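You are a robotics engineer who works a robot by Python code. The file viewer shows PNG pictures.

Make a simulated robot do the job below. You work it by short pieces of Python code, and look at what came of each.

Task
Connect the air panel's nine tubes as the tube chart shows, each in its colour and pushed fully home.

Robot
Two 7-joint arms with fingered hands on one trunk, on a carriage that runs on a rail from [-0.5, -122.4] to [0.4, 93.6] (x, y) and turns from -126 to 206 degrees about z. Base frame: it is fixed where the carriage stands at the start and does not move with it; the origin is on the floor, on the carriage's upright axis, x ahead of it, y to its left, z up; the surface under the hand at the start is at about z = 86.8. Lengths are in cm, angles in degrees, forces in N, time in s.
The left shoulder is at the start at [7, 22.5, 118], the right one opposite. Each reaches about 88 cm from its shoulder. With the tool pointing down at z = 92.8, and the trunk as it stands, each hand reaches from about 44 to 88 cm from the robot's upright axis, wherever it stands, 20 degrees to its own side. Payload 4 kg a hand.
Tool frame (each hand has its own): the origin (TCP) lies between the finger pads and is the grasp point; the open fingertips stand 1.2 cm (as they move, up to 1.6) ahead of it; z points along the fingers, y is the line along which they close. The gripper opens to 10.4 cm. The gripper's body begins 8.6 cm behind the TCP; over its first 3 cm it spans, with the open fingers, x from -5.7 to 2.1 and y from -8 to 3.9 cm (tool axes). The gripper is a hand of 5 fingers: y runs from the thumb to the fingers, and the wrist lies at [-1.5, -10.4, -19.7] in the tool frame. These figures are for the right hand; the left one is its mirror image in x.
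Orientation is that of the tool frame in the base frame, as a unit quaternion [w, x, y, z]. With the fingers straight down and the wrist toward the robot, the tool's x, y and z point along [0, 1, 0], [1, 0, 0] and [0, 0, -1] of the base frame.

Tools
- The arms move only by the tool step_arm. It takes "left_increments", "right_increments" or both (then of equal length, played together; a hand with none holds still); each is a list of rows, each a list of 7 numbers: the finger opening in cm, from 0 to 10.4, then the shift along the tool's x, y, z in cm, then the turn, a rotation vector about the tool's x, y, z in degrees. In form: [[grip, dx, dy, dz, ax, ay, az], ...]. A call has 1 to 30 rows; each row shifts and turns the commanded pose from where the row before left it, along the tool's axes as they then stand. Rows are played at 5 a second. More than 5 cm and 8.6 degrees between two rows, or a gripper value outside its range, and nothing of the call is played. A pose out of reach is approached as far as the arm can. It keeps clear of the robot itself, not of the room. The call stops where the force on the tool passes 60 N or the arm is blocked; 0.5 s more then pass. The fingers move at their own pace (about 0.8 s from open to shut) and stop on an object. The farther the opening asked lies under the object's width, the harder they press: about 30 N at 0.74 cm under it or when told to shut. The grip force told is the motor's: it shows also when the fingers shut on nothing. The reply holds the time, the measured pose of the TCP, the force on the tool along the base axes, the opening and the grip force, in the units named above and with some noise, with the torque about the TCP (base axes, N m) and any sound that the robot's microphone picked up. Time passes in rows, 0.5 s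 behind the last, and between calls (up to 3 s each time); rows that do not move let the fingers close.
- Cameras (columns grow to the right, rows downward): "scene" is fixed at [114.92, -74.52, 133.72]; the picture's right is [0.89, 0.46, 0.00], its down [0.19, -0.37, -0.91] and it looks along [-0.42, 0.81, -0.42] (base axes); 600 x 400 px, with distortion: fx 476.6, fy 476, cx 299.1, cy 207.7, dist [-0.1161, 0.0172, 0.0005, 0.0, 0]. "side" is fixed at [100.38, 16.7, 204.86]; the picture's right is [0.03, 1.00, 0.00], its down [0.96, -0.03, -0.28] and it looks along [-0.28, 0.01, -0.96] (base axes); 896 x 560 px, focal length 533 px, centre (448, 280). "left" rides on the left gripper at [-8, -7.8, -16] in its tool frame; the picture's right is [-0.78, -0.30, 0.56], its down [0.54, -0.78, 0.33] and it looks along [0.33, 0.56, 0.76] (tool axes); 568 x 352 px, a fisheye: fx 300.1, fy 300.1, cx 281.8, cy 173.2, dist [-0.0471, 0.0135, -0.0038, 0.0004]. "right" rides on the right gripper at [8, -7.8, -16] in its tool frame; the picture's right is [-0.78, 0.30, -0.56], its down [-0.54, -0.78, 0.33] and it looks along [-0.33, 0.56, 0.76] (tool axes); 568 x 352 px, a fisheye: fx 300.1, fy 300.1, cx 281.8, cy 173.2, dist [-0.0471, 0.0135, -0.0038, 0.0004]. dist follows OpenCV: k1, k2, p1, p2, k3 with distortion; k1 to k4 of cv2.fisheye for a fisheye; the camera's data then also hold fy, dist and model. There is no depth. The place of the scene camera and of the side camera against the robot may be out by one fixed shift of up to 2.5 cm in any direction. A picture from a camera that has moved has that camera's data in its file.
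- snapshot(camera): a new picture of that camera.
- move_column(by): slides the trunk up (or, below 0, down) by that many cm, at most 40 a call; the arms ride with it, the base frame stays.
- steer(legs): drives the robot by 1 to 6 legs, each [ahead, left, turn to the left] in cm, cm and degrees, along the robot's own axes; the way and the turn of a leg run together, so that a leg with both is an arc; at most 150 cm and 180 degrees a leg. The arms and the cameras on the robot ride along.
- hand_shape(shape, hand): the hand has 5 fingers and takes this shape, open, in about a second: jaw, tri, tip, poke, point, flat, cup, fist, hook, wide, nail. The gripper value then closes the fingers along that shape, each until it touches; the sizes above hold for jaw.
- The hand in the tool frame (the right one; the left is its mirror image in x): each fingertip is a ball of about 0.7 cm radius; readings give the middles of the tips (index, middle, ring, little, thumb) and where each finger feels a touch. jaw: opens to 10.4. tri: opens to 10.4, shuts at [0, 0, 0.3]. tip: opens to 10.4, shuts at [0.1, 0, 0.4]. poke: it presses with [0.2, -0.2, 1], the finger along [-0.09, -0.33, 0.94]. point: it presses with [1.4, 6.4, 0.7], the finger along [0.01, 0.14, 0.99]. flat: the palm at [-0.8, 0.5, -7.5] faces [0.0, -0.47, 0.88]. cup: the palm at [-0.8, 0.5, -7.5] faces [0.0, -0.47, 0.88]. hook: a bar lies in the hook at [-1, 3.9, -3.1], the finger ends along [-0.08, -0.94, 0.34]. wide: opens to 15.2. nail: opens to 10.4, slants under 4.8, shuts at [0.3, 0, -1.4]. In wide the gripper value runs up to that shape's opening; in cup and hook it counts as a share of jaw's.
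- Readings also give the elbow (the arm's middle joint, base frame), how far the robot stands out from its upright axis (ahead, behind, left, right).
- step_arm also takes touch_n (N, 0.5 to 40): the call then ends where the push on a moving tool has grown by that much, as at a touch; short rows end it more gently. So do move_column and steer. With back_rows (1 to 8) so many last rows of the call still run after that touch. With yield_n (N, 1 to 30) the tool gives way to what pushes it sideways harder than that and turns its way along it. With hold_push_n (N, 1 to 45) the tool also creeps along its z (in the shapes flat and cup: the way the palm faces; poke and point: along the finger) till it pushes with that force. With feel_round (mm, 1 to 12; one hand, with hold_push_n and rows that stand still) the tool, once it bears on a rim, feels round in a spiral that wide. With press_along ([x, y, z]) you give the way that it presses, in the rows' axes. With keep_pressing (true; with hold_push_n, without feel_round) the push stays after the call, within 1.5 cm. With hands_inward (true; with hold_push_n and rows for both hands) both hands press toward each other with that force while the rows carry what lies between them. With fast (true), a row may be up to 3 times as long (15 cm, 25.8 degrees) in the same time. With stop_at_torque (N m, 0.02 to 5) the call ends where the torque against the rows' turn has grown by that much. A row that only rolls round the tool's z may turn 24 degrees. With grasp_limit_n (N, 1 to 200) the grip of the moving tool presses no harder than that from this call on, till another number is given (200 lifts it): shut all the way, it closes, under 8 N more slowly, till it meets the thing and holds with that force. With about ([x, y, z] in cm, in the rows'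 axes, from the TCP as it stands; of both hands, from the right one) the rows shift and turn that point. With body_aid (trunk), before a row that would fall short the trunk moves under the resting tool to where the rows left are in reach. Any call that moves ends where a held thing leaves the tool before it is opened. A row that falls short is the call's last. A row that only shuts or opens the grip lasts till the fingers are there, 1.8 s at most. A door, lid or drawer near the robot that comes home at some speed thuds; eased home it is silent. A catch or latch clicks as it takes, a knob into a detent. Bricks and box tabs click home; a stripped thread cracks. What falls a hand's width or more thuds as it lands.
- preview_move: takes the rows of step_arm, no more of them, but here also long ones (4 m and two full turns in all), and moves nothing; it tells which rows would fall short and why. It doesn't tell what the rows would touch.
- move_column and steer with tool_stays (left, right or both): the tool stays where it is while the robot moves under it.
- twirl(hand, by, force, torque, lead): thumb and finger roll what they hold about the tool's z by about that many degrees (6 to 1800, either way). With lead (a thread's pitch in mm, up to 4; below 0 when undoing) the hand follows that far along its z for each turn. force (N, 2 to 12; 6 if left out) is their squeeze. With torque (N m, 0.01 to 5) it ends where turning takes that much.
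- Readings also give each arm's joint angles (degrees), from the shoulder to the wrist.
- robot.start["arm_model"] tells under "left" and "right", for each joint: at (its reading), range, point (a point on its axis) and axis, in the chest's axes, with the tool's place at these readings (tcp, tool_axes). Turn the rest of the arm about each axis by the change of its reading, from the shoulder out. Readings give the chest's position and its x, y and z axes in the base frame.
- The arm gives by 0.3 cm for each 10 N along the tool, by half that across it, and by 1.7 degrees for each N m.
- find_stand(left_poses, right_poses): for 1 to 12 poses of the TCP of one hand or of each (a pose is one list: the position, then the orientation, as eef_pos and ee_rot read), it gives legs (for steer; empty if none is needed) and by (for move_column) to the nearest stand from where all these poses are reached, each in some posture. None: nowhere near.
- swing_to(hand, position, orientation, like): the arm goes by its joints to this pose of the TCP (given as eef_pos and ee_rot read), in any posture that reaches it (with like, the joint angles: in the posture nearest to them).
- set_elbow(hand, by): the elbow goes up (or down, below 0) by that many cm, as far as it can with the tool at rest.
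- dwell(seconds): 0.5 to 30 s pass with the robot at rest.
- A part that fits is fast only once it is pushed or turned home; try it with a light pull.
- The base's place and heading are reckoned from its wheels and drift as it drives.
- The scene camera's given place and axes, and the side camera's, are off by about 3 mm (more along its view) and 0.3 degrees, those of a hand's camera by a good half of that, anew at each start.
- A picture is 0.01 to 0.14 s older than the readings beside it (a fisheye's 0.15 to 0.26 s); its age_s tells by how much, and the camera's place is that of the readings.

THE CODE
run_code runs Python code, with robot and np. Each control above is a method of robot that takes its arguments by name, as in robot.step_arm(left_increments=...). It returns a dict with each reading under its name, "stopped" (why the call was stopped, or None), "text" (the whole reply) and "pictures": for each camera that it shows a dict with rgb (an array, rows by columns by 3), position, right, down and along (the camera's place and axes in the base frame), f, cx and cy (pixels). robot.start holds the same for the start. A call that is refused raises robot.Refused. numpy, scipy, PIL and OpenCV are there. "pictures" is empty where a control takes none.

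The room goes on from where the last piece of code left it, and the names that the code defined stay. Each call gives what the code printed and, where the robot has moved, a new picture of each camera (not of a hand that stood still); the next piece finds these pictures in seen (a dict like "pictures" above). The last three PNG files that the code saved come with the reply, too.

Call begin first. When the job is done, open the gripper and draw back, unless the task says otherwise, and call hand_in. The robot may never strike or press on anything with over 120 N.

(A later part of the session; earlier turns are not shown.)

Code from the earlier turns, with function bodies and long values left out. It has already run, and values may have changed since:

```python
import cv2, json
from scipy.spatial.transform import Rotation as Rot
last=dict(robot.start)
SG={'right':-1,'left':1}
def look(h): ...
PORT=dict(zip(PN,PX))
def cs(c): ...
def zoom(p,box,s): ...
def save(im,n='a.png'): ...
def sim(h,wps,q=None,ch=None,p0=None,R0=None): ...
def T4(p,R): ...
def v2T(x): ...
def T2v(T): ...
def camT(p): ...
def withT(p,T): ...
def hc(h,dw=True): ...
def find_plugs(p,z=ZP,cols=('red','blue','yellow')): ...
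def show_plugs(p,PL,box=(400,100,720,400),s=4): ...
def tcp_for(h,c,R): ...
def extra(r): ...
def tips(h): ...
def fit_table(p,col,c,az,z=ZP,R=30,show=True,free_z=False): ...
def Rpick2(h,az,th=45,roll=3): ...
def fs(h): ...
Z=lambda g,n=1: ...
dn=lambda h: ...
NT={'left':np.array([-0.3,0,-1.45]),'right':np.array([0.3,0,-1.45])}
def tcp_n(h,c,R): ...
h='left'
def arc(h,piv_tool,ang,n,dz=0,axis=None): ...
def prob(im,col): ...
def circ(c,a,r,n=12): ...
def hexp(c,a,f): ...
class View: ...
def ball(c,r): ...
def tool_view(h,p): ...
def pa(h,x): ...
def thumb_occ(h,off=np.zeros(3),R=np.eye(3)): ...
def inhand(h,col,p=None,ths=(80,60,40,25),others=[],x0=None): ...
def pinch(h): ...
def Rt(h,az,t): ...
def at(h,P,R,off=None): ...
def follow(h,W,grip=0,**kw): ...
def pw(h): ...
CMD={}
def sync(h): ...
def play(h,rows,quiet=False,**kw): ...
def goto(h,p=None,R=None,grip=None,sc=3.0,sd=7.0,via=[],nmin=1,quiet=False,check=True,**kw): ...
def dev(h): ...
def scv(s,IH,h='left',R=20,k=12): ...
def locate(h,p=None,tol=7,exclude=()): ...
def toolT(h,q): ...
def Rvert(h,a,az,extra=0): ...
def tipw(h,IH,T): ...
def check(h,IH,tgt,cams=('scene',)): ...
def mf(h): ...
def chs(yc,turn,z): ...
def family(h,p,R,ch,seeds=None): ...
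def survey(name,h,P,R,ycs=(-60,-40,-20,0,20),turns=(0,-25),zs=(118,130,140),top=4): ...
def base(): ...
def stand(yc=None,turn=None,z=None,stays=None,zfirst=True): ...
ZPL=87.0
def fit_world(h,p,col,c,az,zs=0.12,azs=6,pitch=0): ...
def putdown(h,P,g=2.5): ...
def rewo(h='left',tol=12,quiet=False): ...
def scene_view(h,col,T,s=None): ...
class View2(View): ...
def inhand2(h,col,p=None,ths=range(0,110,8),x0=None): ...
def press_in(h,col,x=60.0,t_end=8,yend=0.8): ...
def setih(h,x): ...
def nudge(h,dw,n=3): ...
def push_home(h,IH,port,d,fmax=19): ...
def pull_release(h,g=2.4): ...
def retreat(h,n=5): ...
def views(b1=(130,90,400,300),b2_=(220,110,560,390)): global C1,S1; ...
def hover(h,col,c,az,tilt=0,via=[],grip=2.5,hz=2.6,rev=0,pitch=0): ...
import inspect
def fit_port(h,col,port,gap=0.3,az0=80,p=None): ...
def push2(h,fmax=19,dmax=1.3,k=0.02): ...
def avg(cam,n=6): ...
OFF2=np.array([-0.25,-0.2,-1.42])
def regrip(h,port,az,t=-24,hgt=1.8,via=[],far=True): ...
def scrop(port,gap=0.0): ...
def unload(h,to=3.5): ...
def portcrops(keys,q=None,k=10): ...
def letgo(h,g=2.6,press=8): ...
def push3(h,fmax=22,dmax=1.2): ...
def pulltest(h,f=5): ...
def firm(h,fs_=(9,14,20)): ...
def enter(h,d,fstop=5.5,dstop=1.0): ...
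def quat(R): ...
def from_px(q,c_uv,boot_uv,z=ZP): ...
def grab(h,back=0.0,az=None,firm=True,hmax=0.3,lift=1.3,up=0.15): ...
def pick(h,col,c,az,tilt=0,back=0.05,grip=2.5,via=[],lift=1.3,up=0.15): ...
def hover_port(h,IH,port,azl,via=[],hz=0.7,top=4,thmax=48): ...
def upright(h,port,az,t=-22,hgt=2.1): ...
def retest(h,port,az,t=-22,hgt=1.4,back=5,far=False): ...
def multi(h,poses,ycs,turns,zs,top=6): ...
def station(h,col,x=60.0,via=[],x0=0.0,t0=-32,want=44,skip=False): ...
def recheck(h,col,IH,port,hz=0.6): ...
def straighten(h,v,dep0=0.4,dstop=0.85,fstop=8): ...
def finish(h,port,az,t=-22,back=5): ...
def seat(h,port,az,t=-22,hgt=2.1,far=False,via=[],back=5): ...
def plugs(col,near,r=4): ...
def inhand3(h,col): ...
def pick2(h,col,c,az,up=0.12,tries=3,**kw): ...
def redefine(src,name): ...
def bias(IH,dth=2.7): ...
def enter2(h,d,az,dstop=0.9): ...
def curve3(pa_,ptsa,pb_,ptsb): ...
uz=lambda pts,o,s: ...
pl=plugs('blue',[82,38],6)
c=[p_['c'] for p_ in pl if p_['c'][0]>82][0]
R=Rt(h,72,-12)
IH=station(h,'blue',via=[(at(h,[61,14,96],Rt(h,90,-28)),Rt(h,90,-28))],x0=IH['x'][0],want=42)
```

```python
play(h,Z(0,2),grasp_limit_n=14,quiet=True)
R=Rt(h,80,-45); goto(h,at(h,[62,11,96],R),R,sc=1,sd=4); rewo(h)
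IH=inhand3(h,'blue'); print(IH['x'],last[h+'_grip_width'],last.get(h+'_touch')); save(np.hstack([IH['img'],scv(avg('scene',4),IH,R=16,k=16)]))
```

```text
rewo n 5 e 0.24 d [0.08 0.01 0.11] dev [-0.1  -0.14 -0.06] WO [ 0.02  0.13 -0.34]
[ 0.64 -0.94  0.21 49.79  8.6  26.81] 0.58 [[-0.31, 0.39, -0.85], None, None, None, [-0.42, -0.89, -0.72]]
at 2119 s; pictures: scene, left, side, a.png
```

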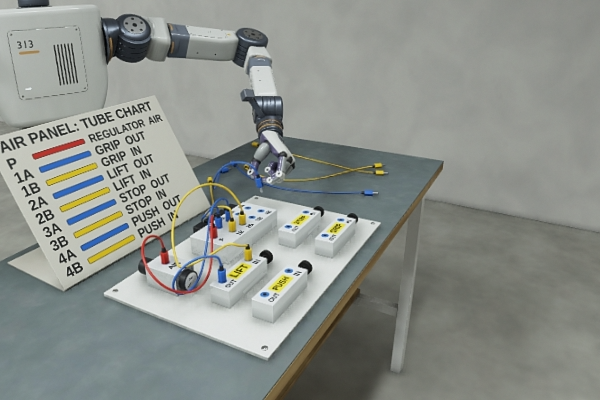

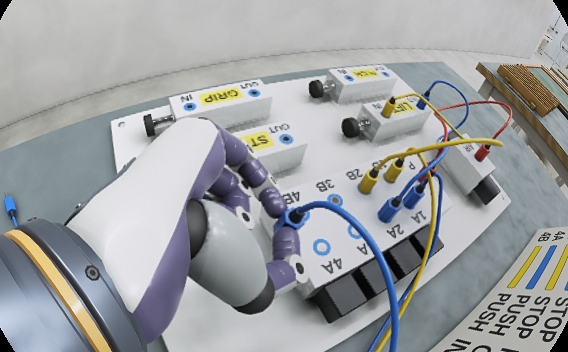

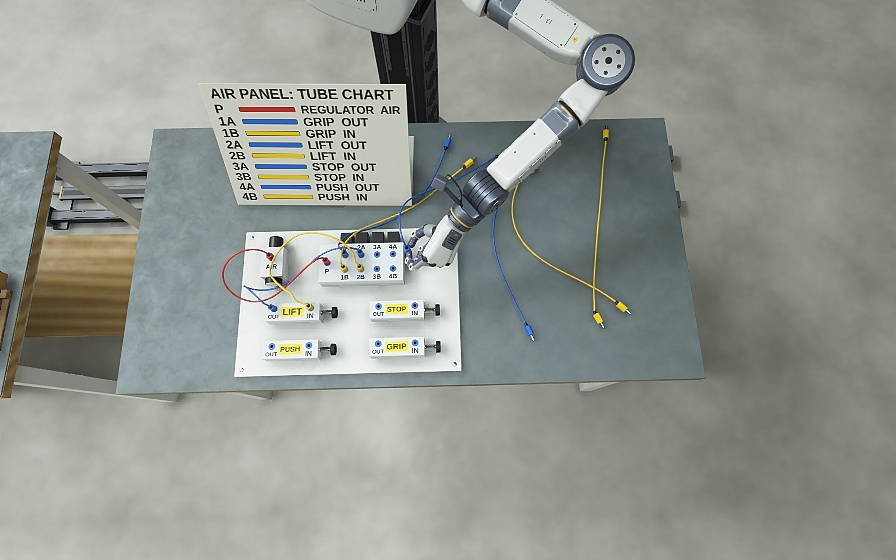

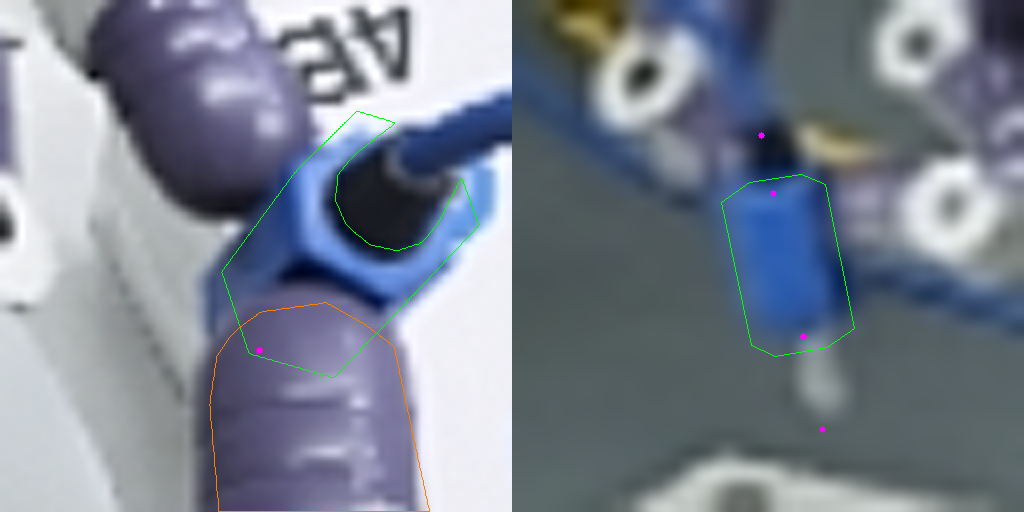

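```python
import inspect
import time
h='left'
q=look(h); save(zoom(q,(235,170,325,280),5),'a.png')
S1=avg('side',3); save(S1['rgb'],'b.png')
S2=avg('scene',3); save(cv2.resize(S2['rgb'],None,fx=2,fy=2,interpolation=cv2.INTER_CUBIC),'c.png')
print(pw(h),last['left_grip_width'],base())
```

```text
[61.75 10.84 96.07] 0.58 [ -0.02   3.89 -25.  ]
at 2119 s; pictures: scene, side, a.png, b.png, c.png
```

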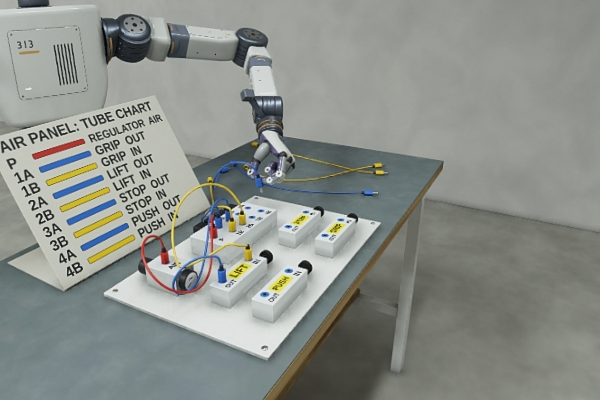

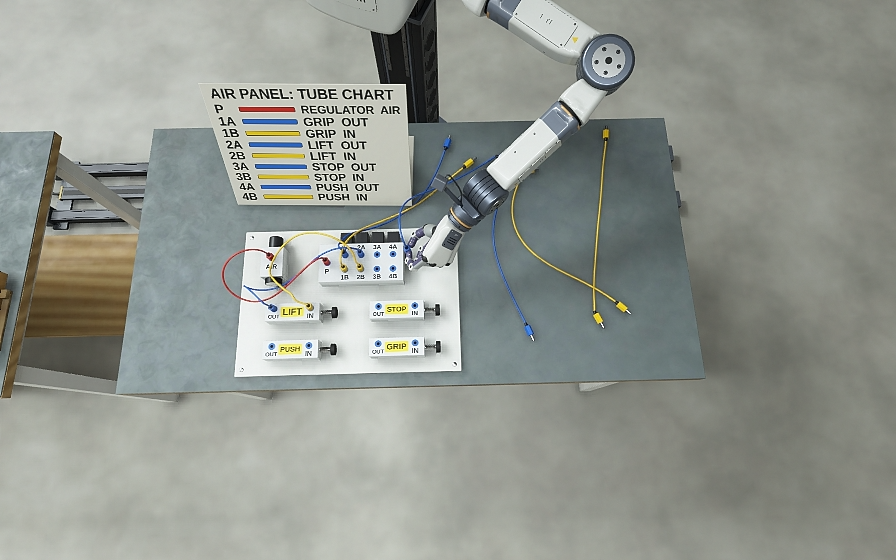

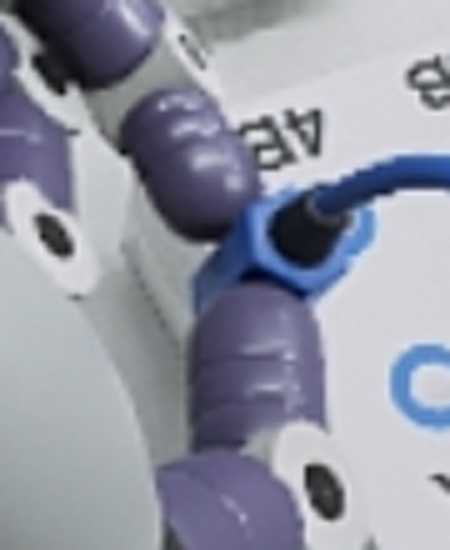

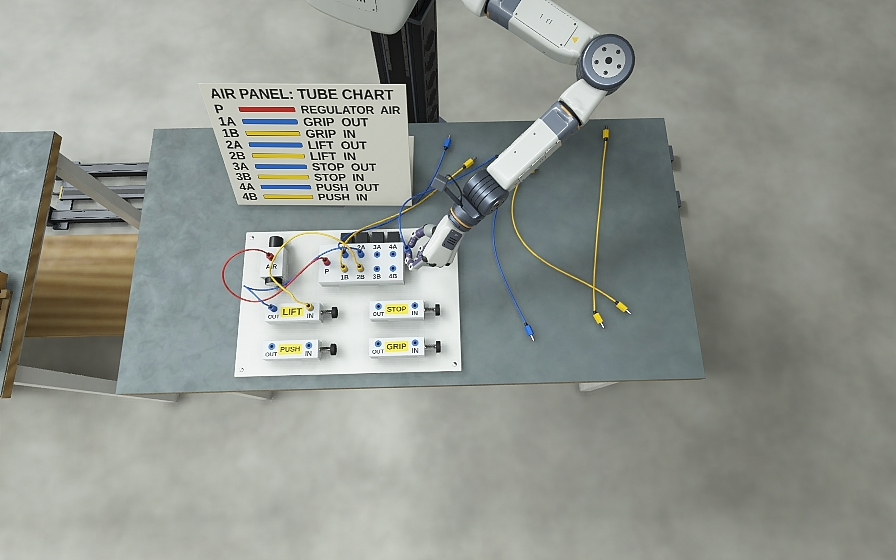

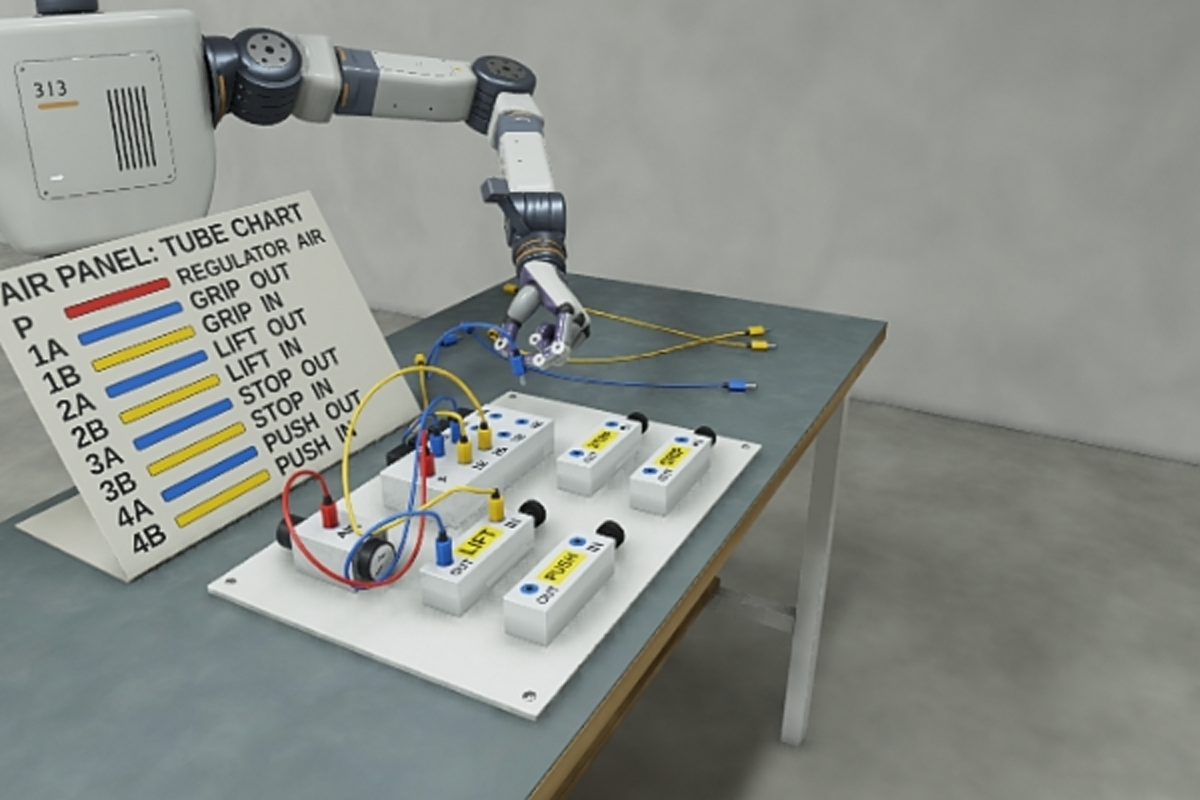

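```python
h='left'
R=Rt(h,80,-20)
goto(h,at(h,[61.5,15.5,92.5],R),R,via=[(at(h,[61.6,14.5,95.5],CMD[h][1]),CMD[h][1])],sc=1.0,sd=4)
R=Rt(h,80,0)
goto(h,at(h,[61.5,15.5,90.2],R),R,sc=0.8,sd=4)
print(pw(h),last['left_grip_width'],last.get('left_touch'))
q=look(h); save(np.hstack([zoom(q,(235,170,325,280),5),cv2.resize(zoom(cs('scene'),(230,160,290,226),8),(500,550))]),'a.png')
```

```text
[61.4  15.58 90.15] 0.58 [[-0.38, 0.4, -0.88], None, None, None, [-0.41, -0.9, -0.77]]
at 2124 s; pictures: scene, left, side, a.png
```

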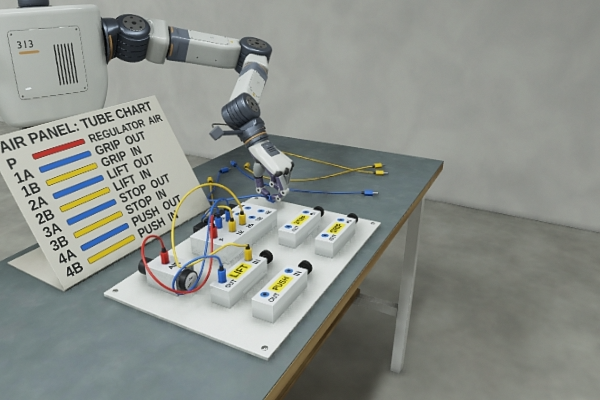

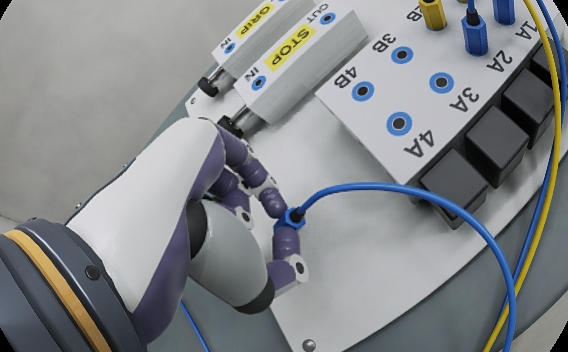

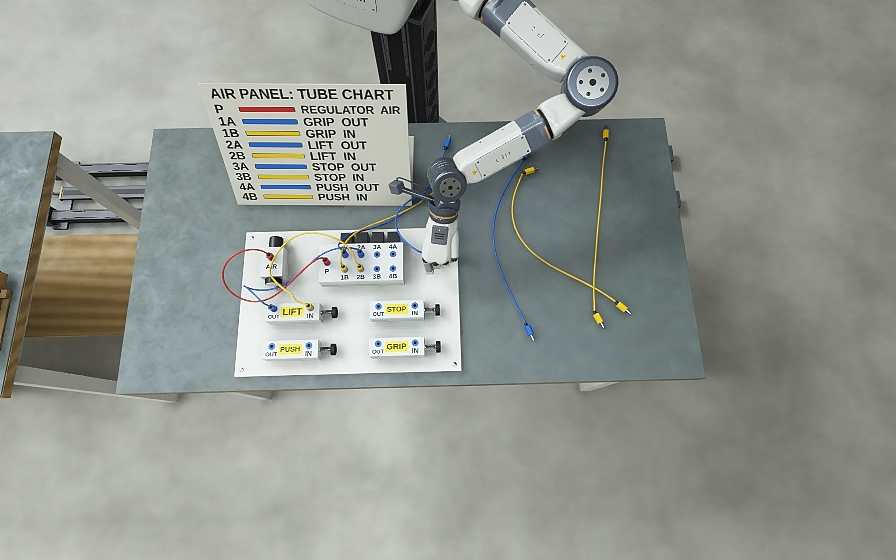

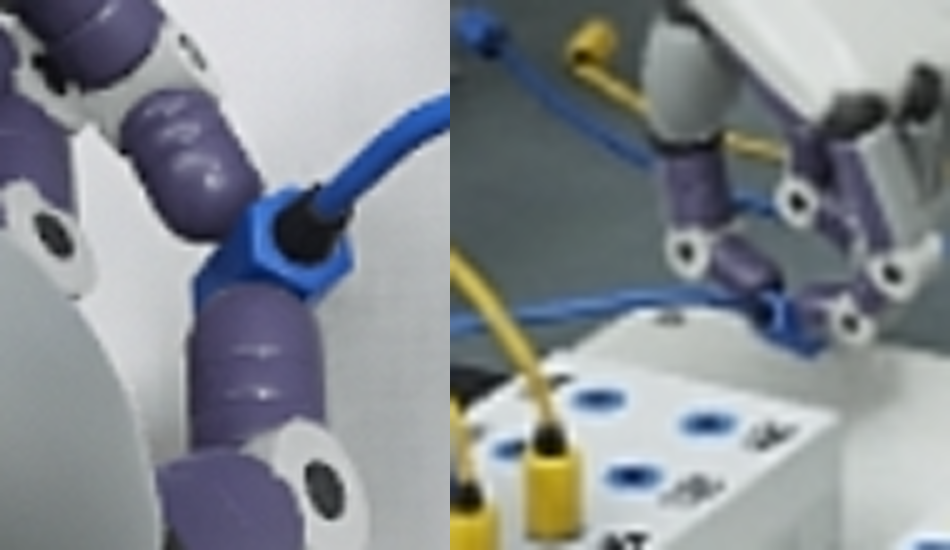

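```python
play(h,Z(0,3),grasp_limit_n=6,quiet=True)
R=CMD[h][1]
try:
    r=goto(h,at(h,[61.5,15.3,87.9],R),R,sc=0.2,touch_n=3,quiet=True); print(r['stopped'])
except RuntimeError as e: print(e); sync(h)
print(pw(h),last['left_grip_width'],last.get('left_touch'))
a=zoom(look(h),(235,170,325,280),5)
play(h,Z(2.5,3),quiet=True); sync(h)
goto(h,CMD[h][0]+[0,0,2.0],sc=1)
q=hc(h); save(np.hstack([a,zoom(q,(215,170,325,280),5)]),'a.png'); print(pw(h))
```

```text
stopped in row 12 (left hand): the force on the tool changed by as much as was asked; the commanded pose now lies on the row's line, as far along as the tool got
[61.24 15.42 88.42] 0.4 [[-0.03, 0.25, -0.86], None, None, None, [0.08, -0.71, -0.71]]
[61.56 15.5  90.32]
at 2131 s; pictures: scene, left, side, a.png
```

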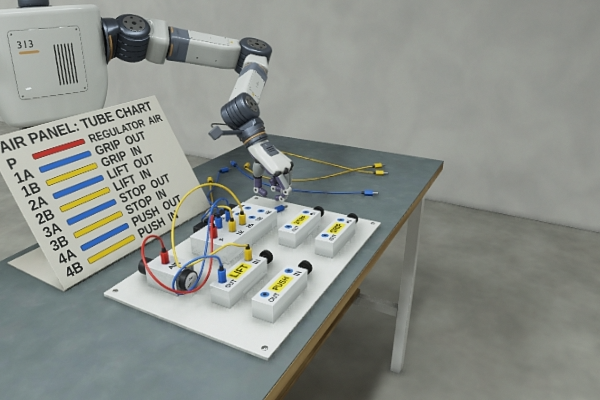

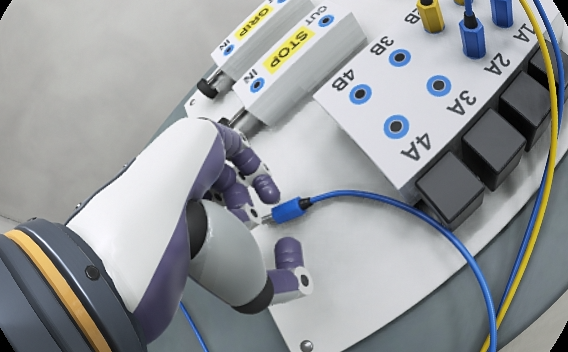

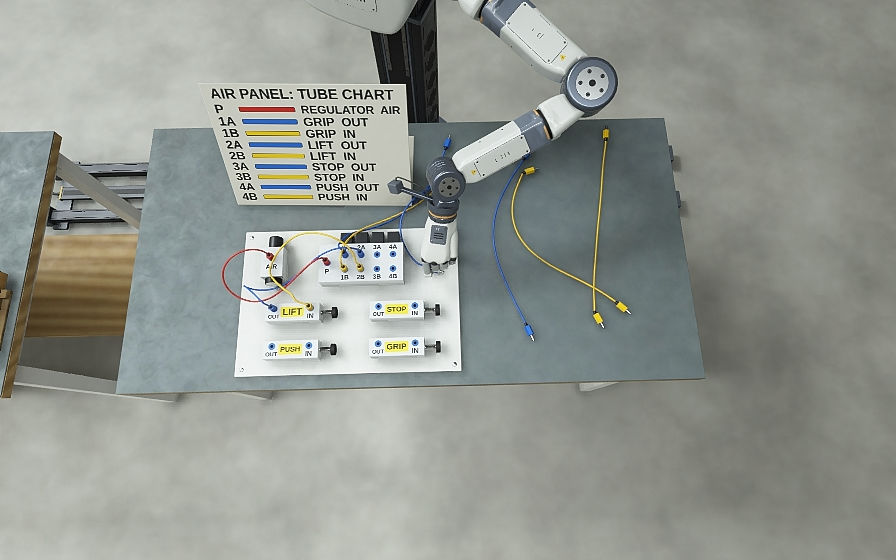

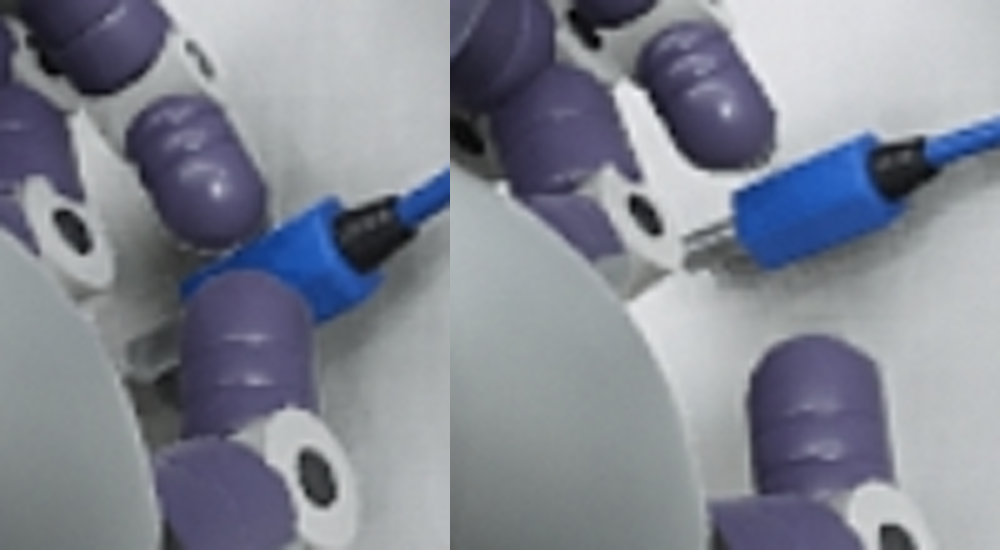

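```python
c,az=from_px(q,(287,210.5),(305,204),ZPL); print(c,az)
IH=pick2(h,'blue',c,az,up=0.05)
```

```text
[63.78 15.87 87.  ] 67.46473890684483
{'err': 0.0, 'lim': 31, 'chart': 11.1, 'table': 12.9, 'q': array([ 48.,  72., -74., 105.,  40., -43.,  55.])}
plug [63.75 15.55 87.01] 69.4 roll 1 shift [-0.03 -0.32  0.01] [0.05 0.03 0.08]
pressed [63.65 15.56 87.22] [[-0.57, 1.58, -0.76], None, None, None, None]
shut up -0.02 1.08 [[-0.42, 0.9, -1.19], None, None, None, [-0.35, -0.78, -1.28]]
 w [0.83, 0.77, 0.67] [[-0.51, 0.51, -1.37], None, None, None, [-0.39, -0.8, -1.39]]
 inhand [ 0.31 -0.25  0.14 97.24 -1.65 16.05]
 quality cz -1.35 n -0.25 w 0.67
at 2147 s; pictures: scene, left, side, a.png
```

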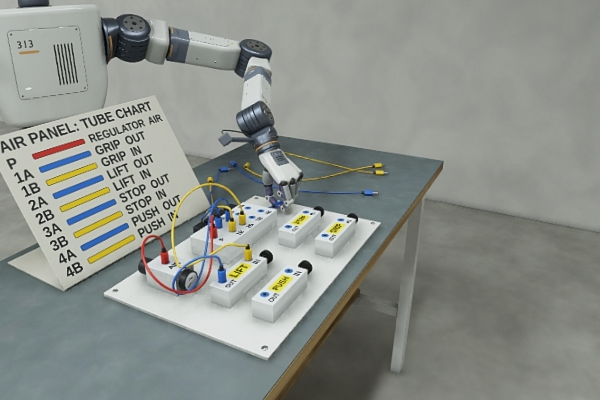

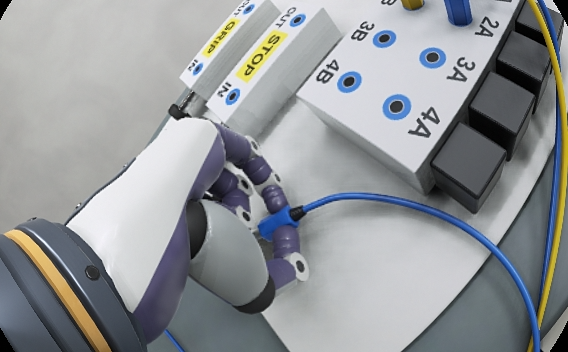

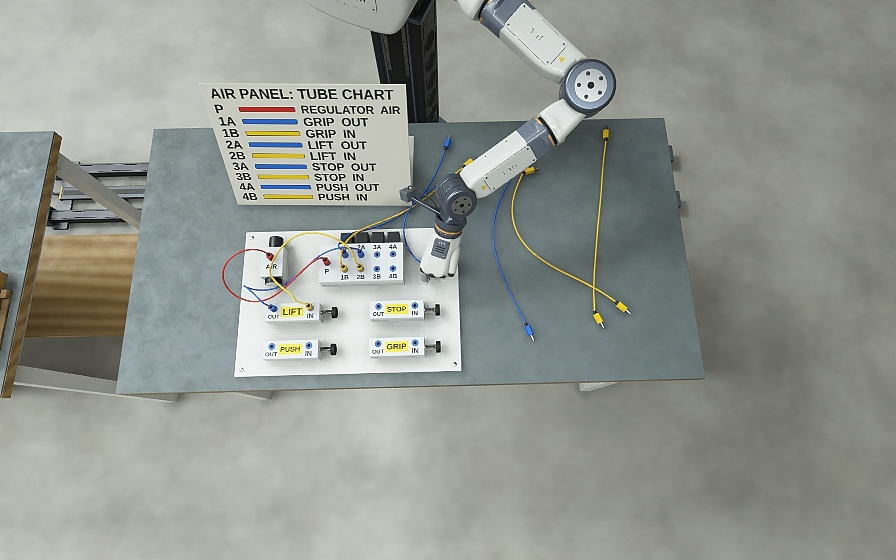

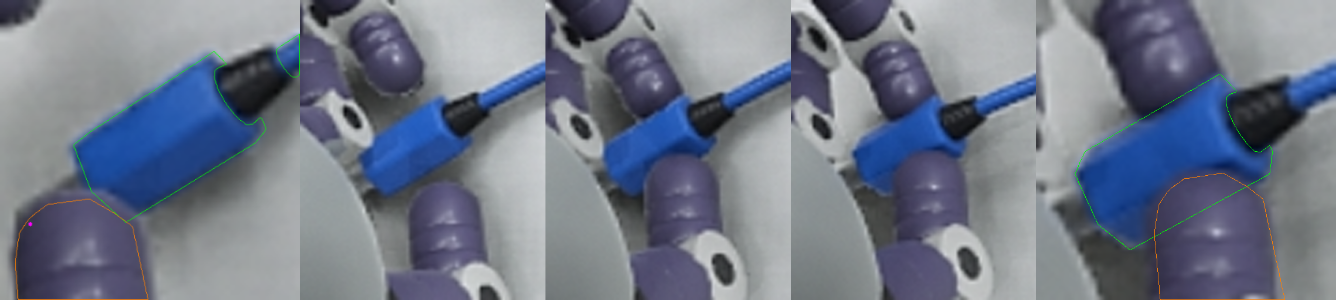

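```python
R=CMD[h][1]
IH=station(h,'blue',x=60,via=[(CMD[h][0]+[0,0,4],R)],x0=IH['x'][0],want=44)
```

```text
rewo n 7 e 0.1 d [-0.06  0.02 -0.21] dev [ 0.   -0.11 -0.  ] WO [-0.04  0.15 -0.55]
  arc [59.85 10.16 89.51] [-0.72, 2.01, 0.73] 0.68 [ 0.2  -0.07  0.15 77.18 -2.45 13.36]
  t-15 [59.9   9.93 89.56] [-0.05, 3.17, 0.77] 0.69 [ 0.33  0.03  0.17 58.81 -1.33  5.4 ]
  t-7 [59.94  9.8  89.44] [-0.16, 1.74, 2.02] 0.7 [ 0.4   0.09  0.14 50.89 -1.66 -0.62]
  t2 [59.86  9.75 89.38] [0.19, 1.54, 1.68] 0.74 [ 0.29  0.21  0.15 43.75 -1.01 -2.65]
 inhand [ 0.27  0.27  0.18 50.33 -2.92  2.05] [ 2.   -0.04  0.27] 0.67 [[-0.35, 0.55, -1.39], None, None, None, [-0.3, -0.73, -1.5]]
at 2166 s; pictures: scene, left, side, b.png
```

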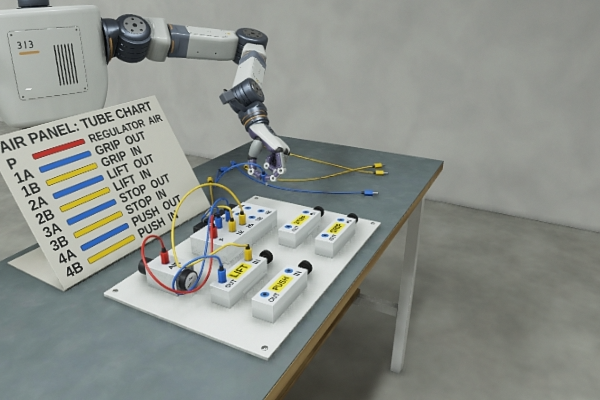

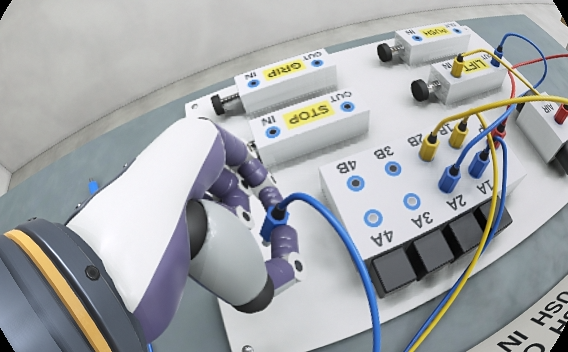

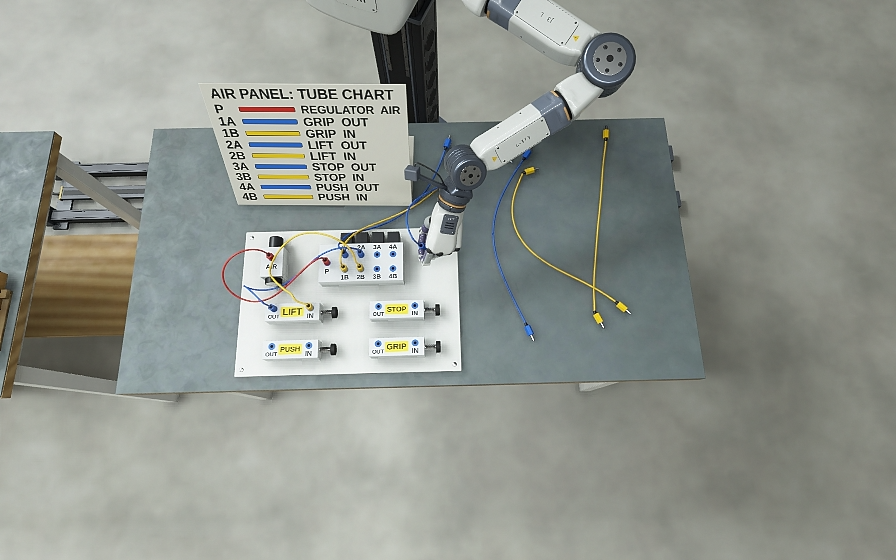

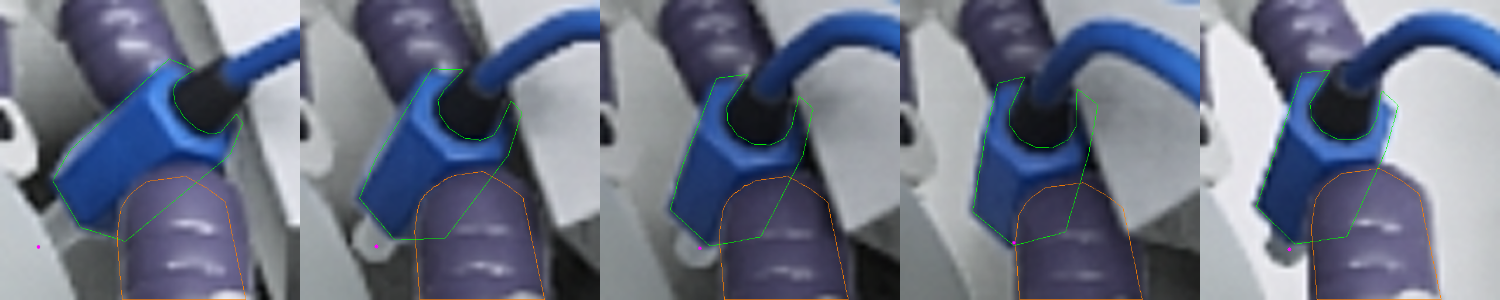

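```python
IH=inhand2(h,'blue',x0=IH['x']); print(IH['x']); IH=bias(IH,2.5) or IH
print(IH['x'])
R=Rvert(h,IH['a'],90)
d,im=hover_port(h,IH,'3A',90,via=[(at(h,[61,8,97],R),R)],top=3,thmax=53)
save(im)
```

```text
[ 0.36  0.24  0.23 50.16 -2.88  1.8 ]
[ 0.36  0.24  0.23 52.66 -2.88  1.8 ]
 hand tilt 52.7
{'err': 0.0, 'lim': 26, 'chart': 6.7, 'table': 8.7, 'q': array([ 26.,  66., -55., 110.,   2., -22., 127.])}
 n 3 d [0.08 0.   1.11]
 n 3 d [-0.01 -0.08  0.77] [-0.1, -0.5, 0.2] 0.66
at 2172 s; pictures: scene, left, side, a.png
```

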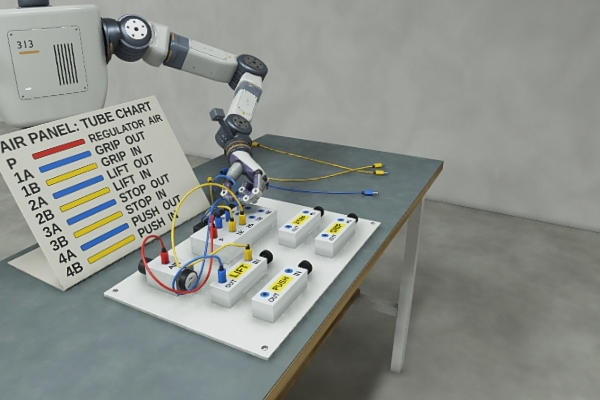

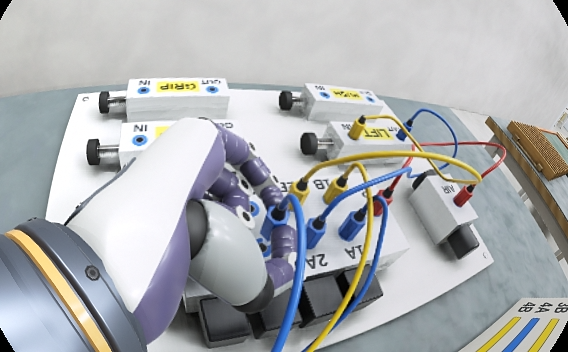

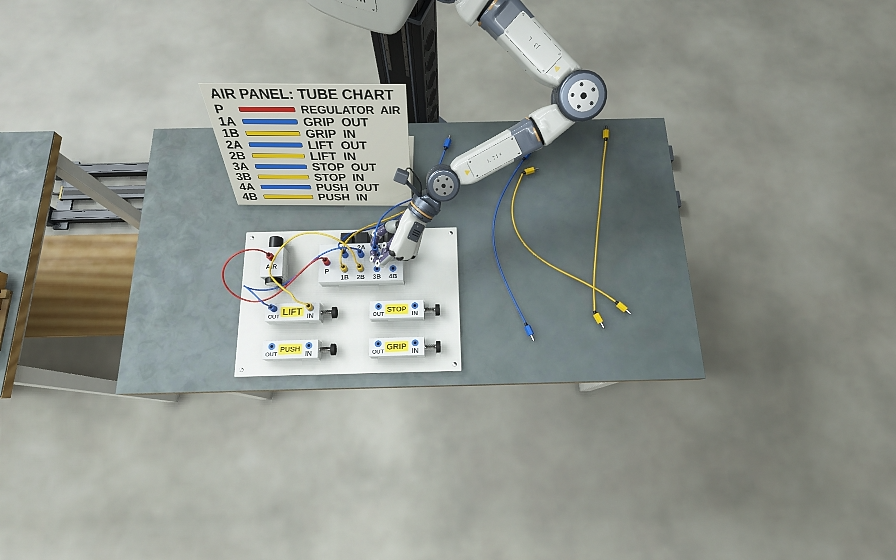

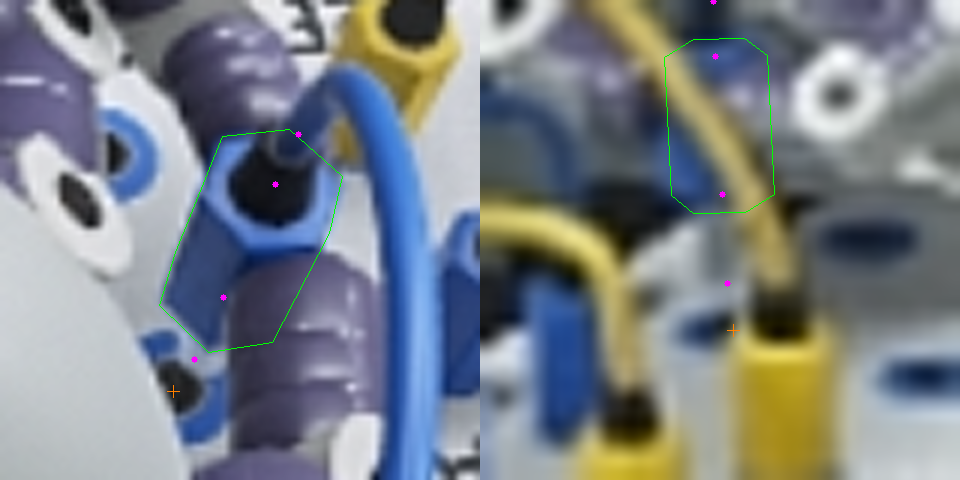

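```python
why,dep=enter2(h,d,90)
save(np.hstack([scrop('3A'),zoom(look(h),(235,170,325,280),4)]))
```

```text
enter -0.04:0.0/-0.2 0.22:0.2/0.0 0.23:0.5/0.4 0.55:1.4/0.2 0.60:2.5/0.5 0.62:5.2/0.4 0.63:5.9/-1.2 0.60:6.0/-2.3 0.65:7.8/-1.6 torque w 0.68 tq 0.27 moved [0.16 0.27] [0, 3, 4]
at 2182 s; pictures: scene, left, side, a.png
```

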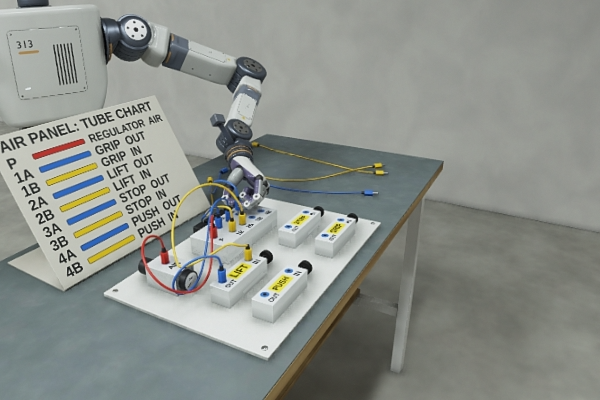

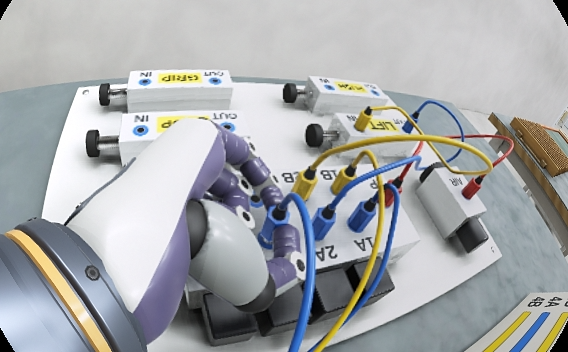

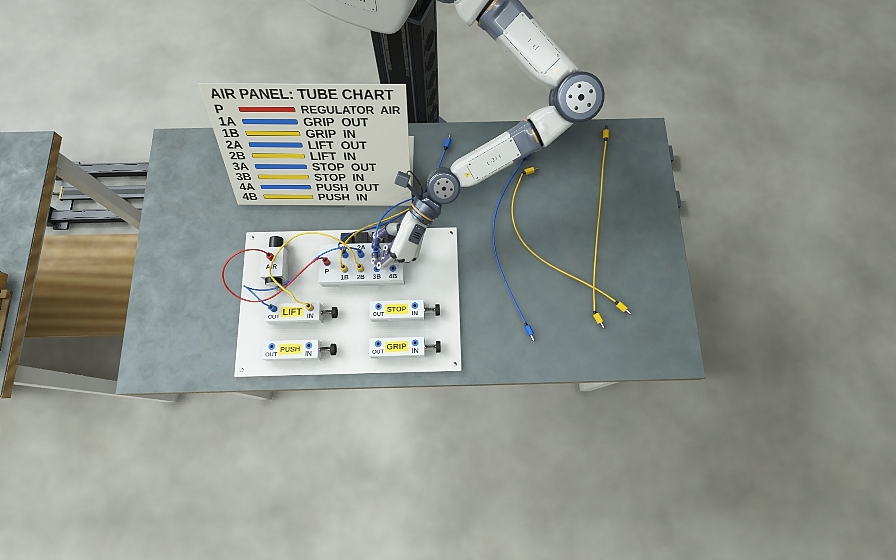

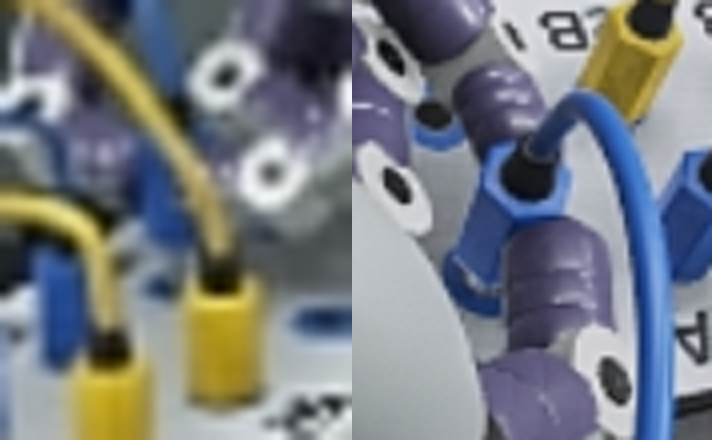

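```python
def deeper(h,az,dep,ang=6,dstop=0.9):
    z0=pw(h)[2]; p,R=CMD[h]; P=p+R@NT[h]; play(h,Z(0,2),grasp_limit_n=10,quiet=True)
    R2=R@Rot.from_rotvec([0,np.radians(SG[h]*ang),0]).as_matrix()
    goto(h,P-R2@NT[h]+[0,0,0.05],R2,sc=0.3,sd=2,quiet=True); F=mf(h); log=[]
    for i in range(6):
        dp=dep+z0-pw(h)[2]; log.append(f'{dp:.2f}:{np.round(F,1)}')
        if dp>dstop or F[2]>7 or last[h+'_grip_width']<0.3: break
        F,_=nudge(h,np.r_[np.clip(0.02*F[:2],-.06,.06),-0.13])
    print(' deeper',log,last[h+'_grip_width'],[i for i,t_ in enumerate(last.get(h+'_touch') or []) if t_],'tilt',np.degrees(np.arccos(-CMD[h][1][2,2]))); return dp
dep=deeper(h,90,dep)
save(np.hstack([scrop('3A'),zoom(look(h),(235,170,325,280),4)]))
```

```text
deeper ['0.90:[ 1.2 -1.8  3. ]', '0.87:[ 0.6 -2.3  3. ]', '0.92:[-0.3 -1.4  4.1]'] 0.76 [0, 4] tilt 46.727236787041974
at 2187 s; pictures: scene, left, side, a.png
```

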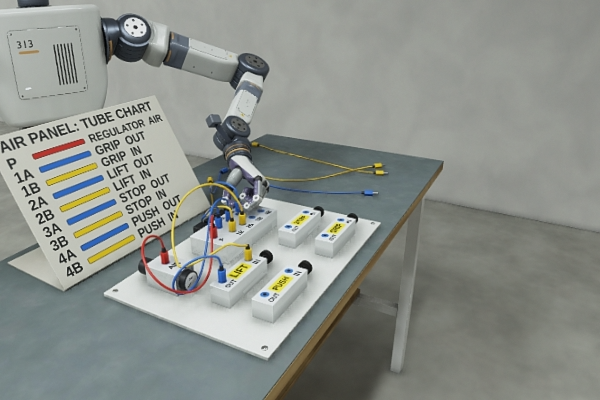

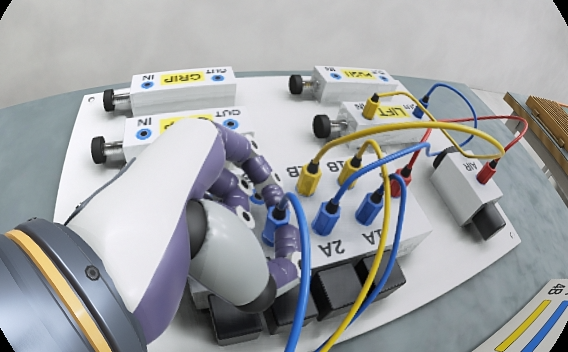

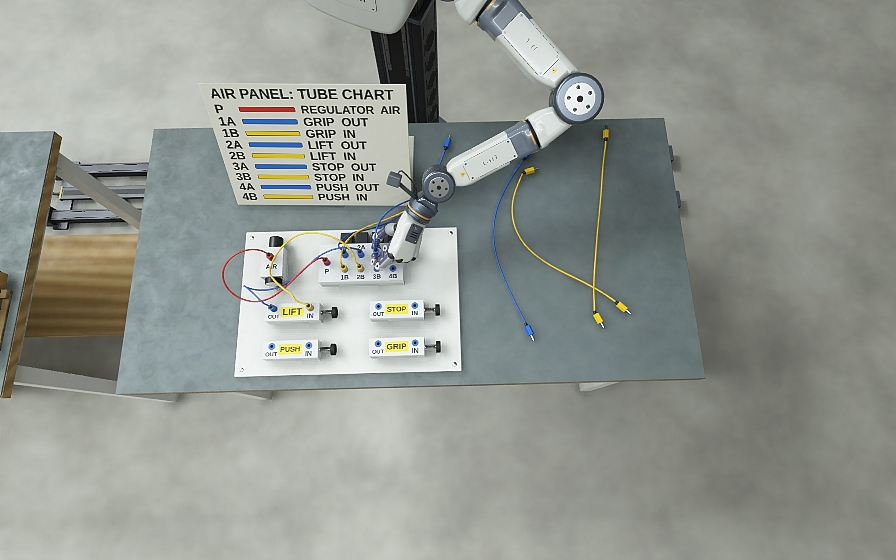

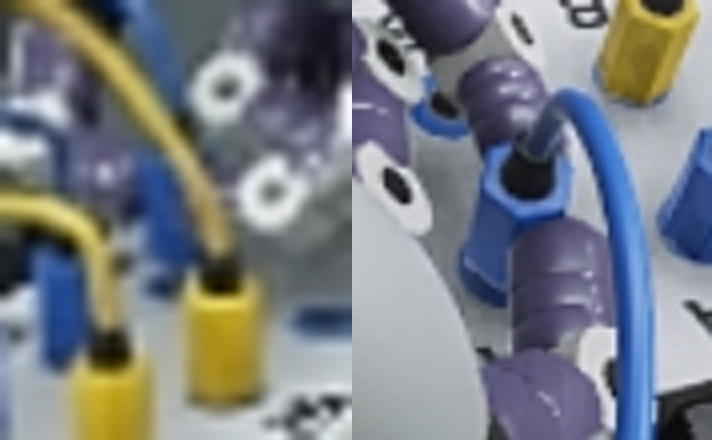

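```python
ims=upright(h,'3A',90,t=-24,hgt=2.0)
ok=seat(h,'3A',90,t=-24,hgt=2.0); print(ok)
```

```text
upright [-0.02  0.04  0.19] None
rewo n 4 e 0.1 d [-0.08 -0.09  0.12] dev [0.1 0.2 0.1] WO [-0.12  0.06 -0.43]
 shut [0.62 0.04 0.48] 0.82 [[-0.2, 0.21, -1.02], None, None, None, [-0.34, -1.16, -1.5]]
 firm ['9N w0.48 F[-0.2  0.4  3. ]', '14N w0.4 F[-0.3  0.9  2.7]', '20N w0.4 F[0.  0.6 3. ]'] [[-0.04, 0.33, -0.82], None, None, None, [-0.08, -0.87, -0.85]]
  >> ['heard: snap']
 push 0.02:7/3 0.09:9/2 0.24:12/2 0.63:10/2* 0.71:12/2 0.74:16/1 0.81:19/2 0.85:22/1 0.97:24/2 force w 0.47
rewo n 4 e 0.04 d [-0.06 -0.06 -0.02] dev [0. 0. 0.] WO [-0.18 -0.   -0.45]
 shut [-0.2   1.48  0.51] 0.78 [[-0.17, 0.38, -1.02], None, None, None, [-0.23, -0.92, -1.39]]
 firm ['9N w0.67 F[-1.1  2.1  0.4]', '14N w0.19 F[-0.2 -7.7  2.4]', '20N w0.14 F[ 0.2 -6.1  3.1]']
 pull 0.00:-0.2 0.01:-2.5 0.02:-3.7 w 0.02
3A NOT FAST
False
at 2251 s; pictures: scene, left, side, b.png, a.png
```

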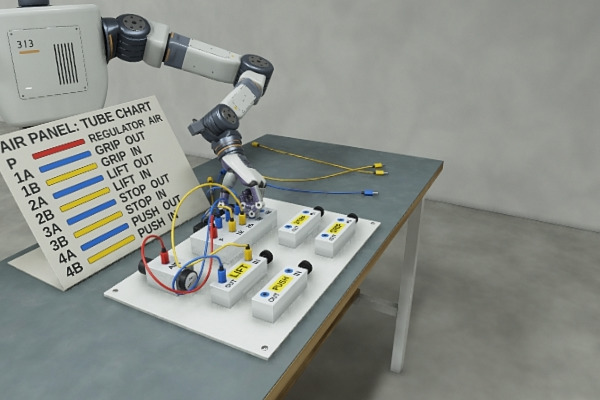

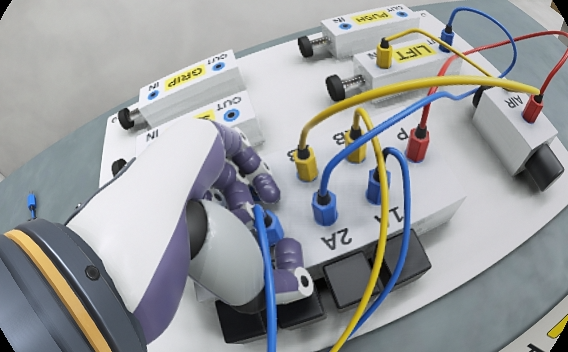

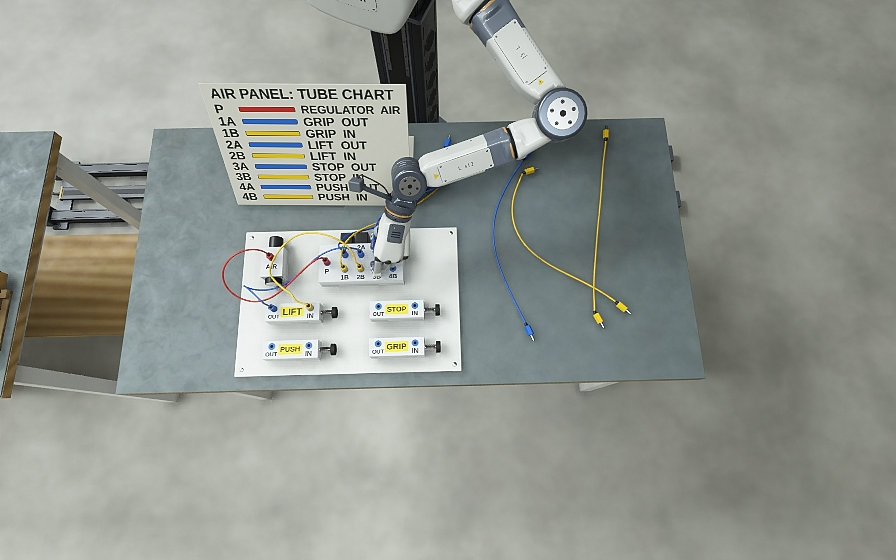

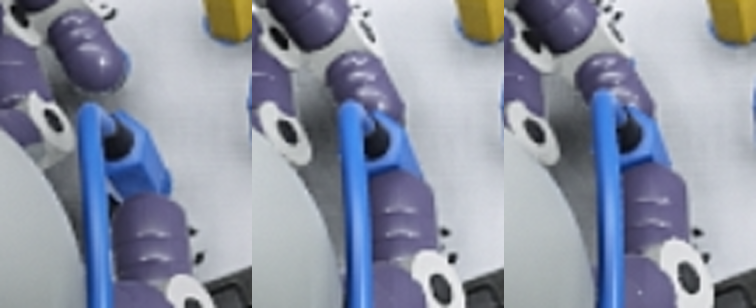

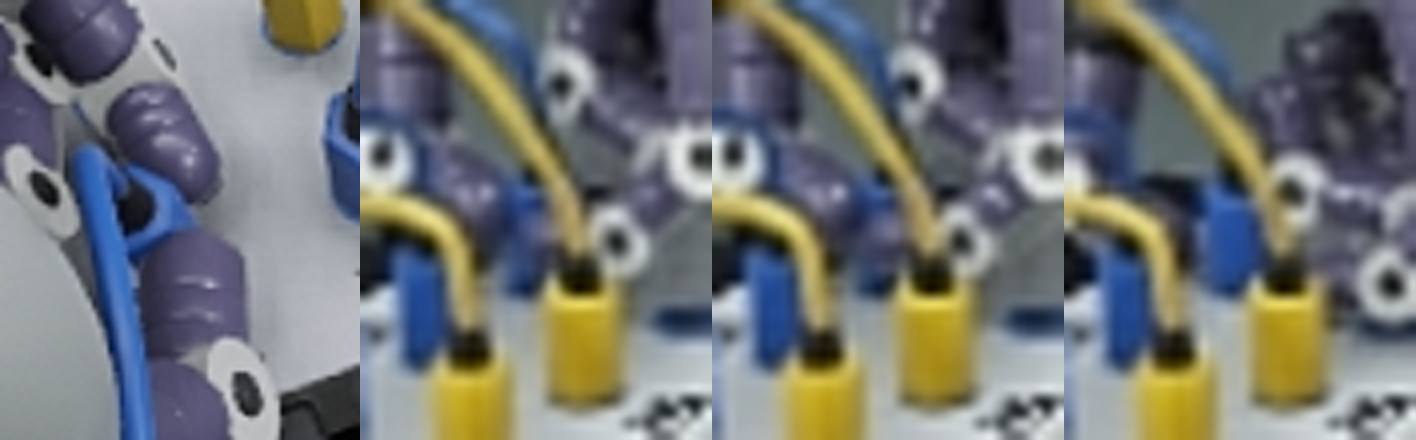

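```python
goto(h,CMD[h][0]+[0,0,1.2],sc=0.4,touch_n=3); rewo(h)
R=Rt(h,90,-24); goto(h,at(h,PORT['3A']+[0,0.1,1.6],R,OFF2),R,sc=0.3,touch_n=3)
q=hc(h); print(mf(h),last.get('left_touch'))
save(np.hstack([zoom(q,(235,170,325,280),6),cv2.resize(scrop('3A'),(528,660))]))
```

```text
rewo n 4 e 0.06 d [0.03 0.09 0.13] dev [-0.09  0.2  -0.58] WO [-0.15  0.09 -0.32]
[0.18 0.13 0.25] None
at 2255 s; pictures: scene, left, side, a.png
```

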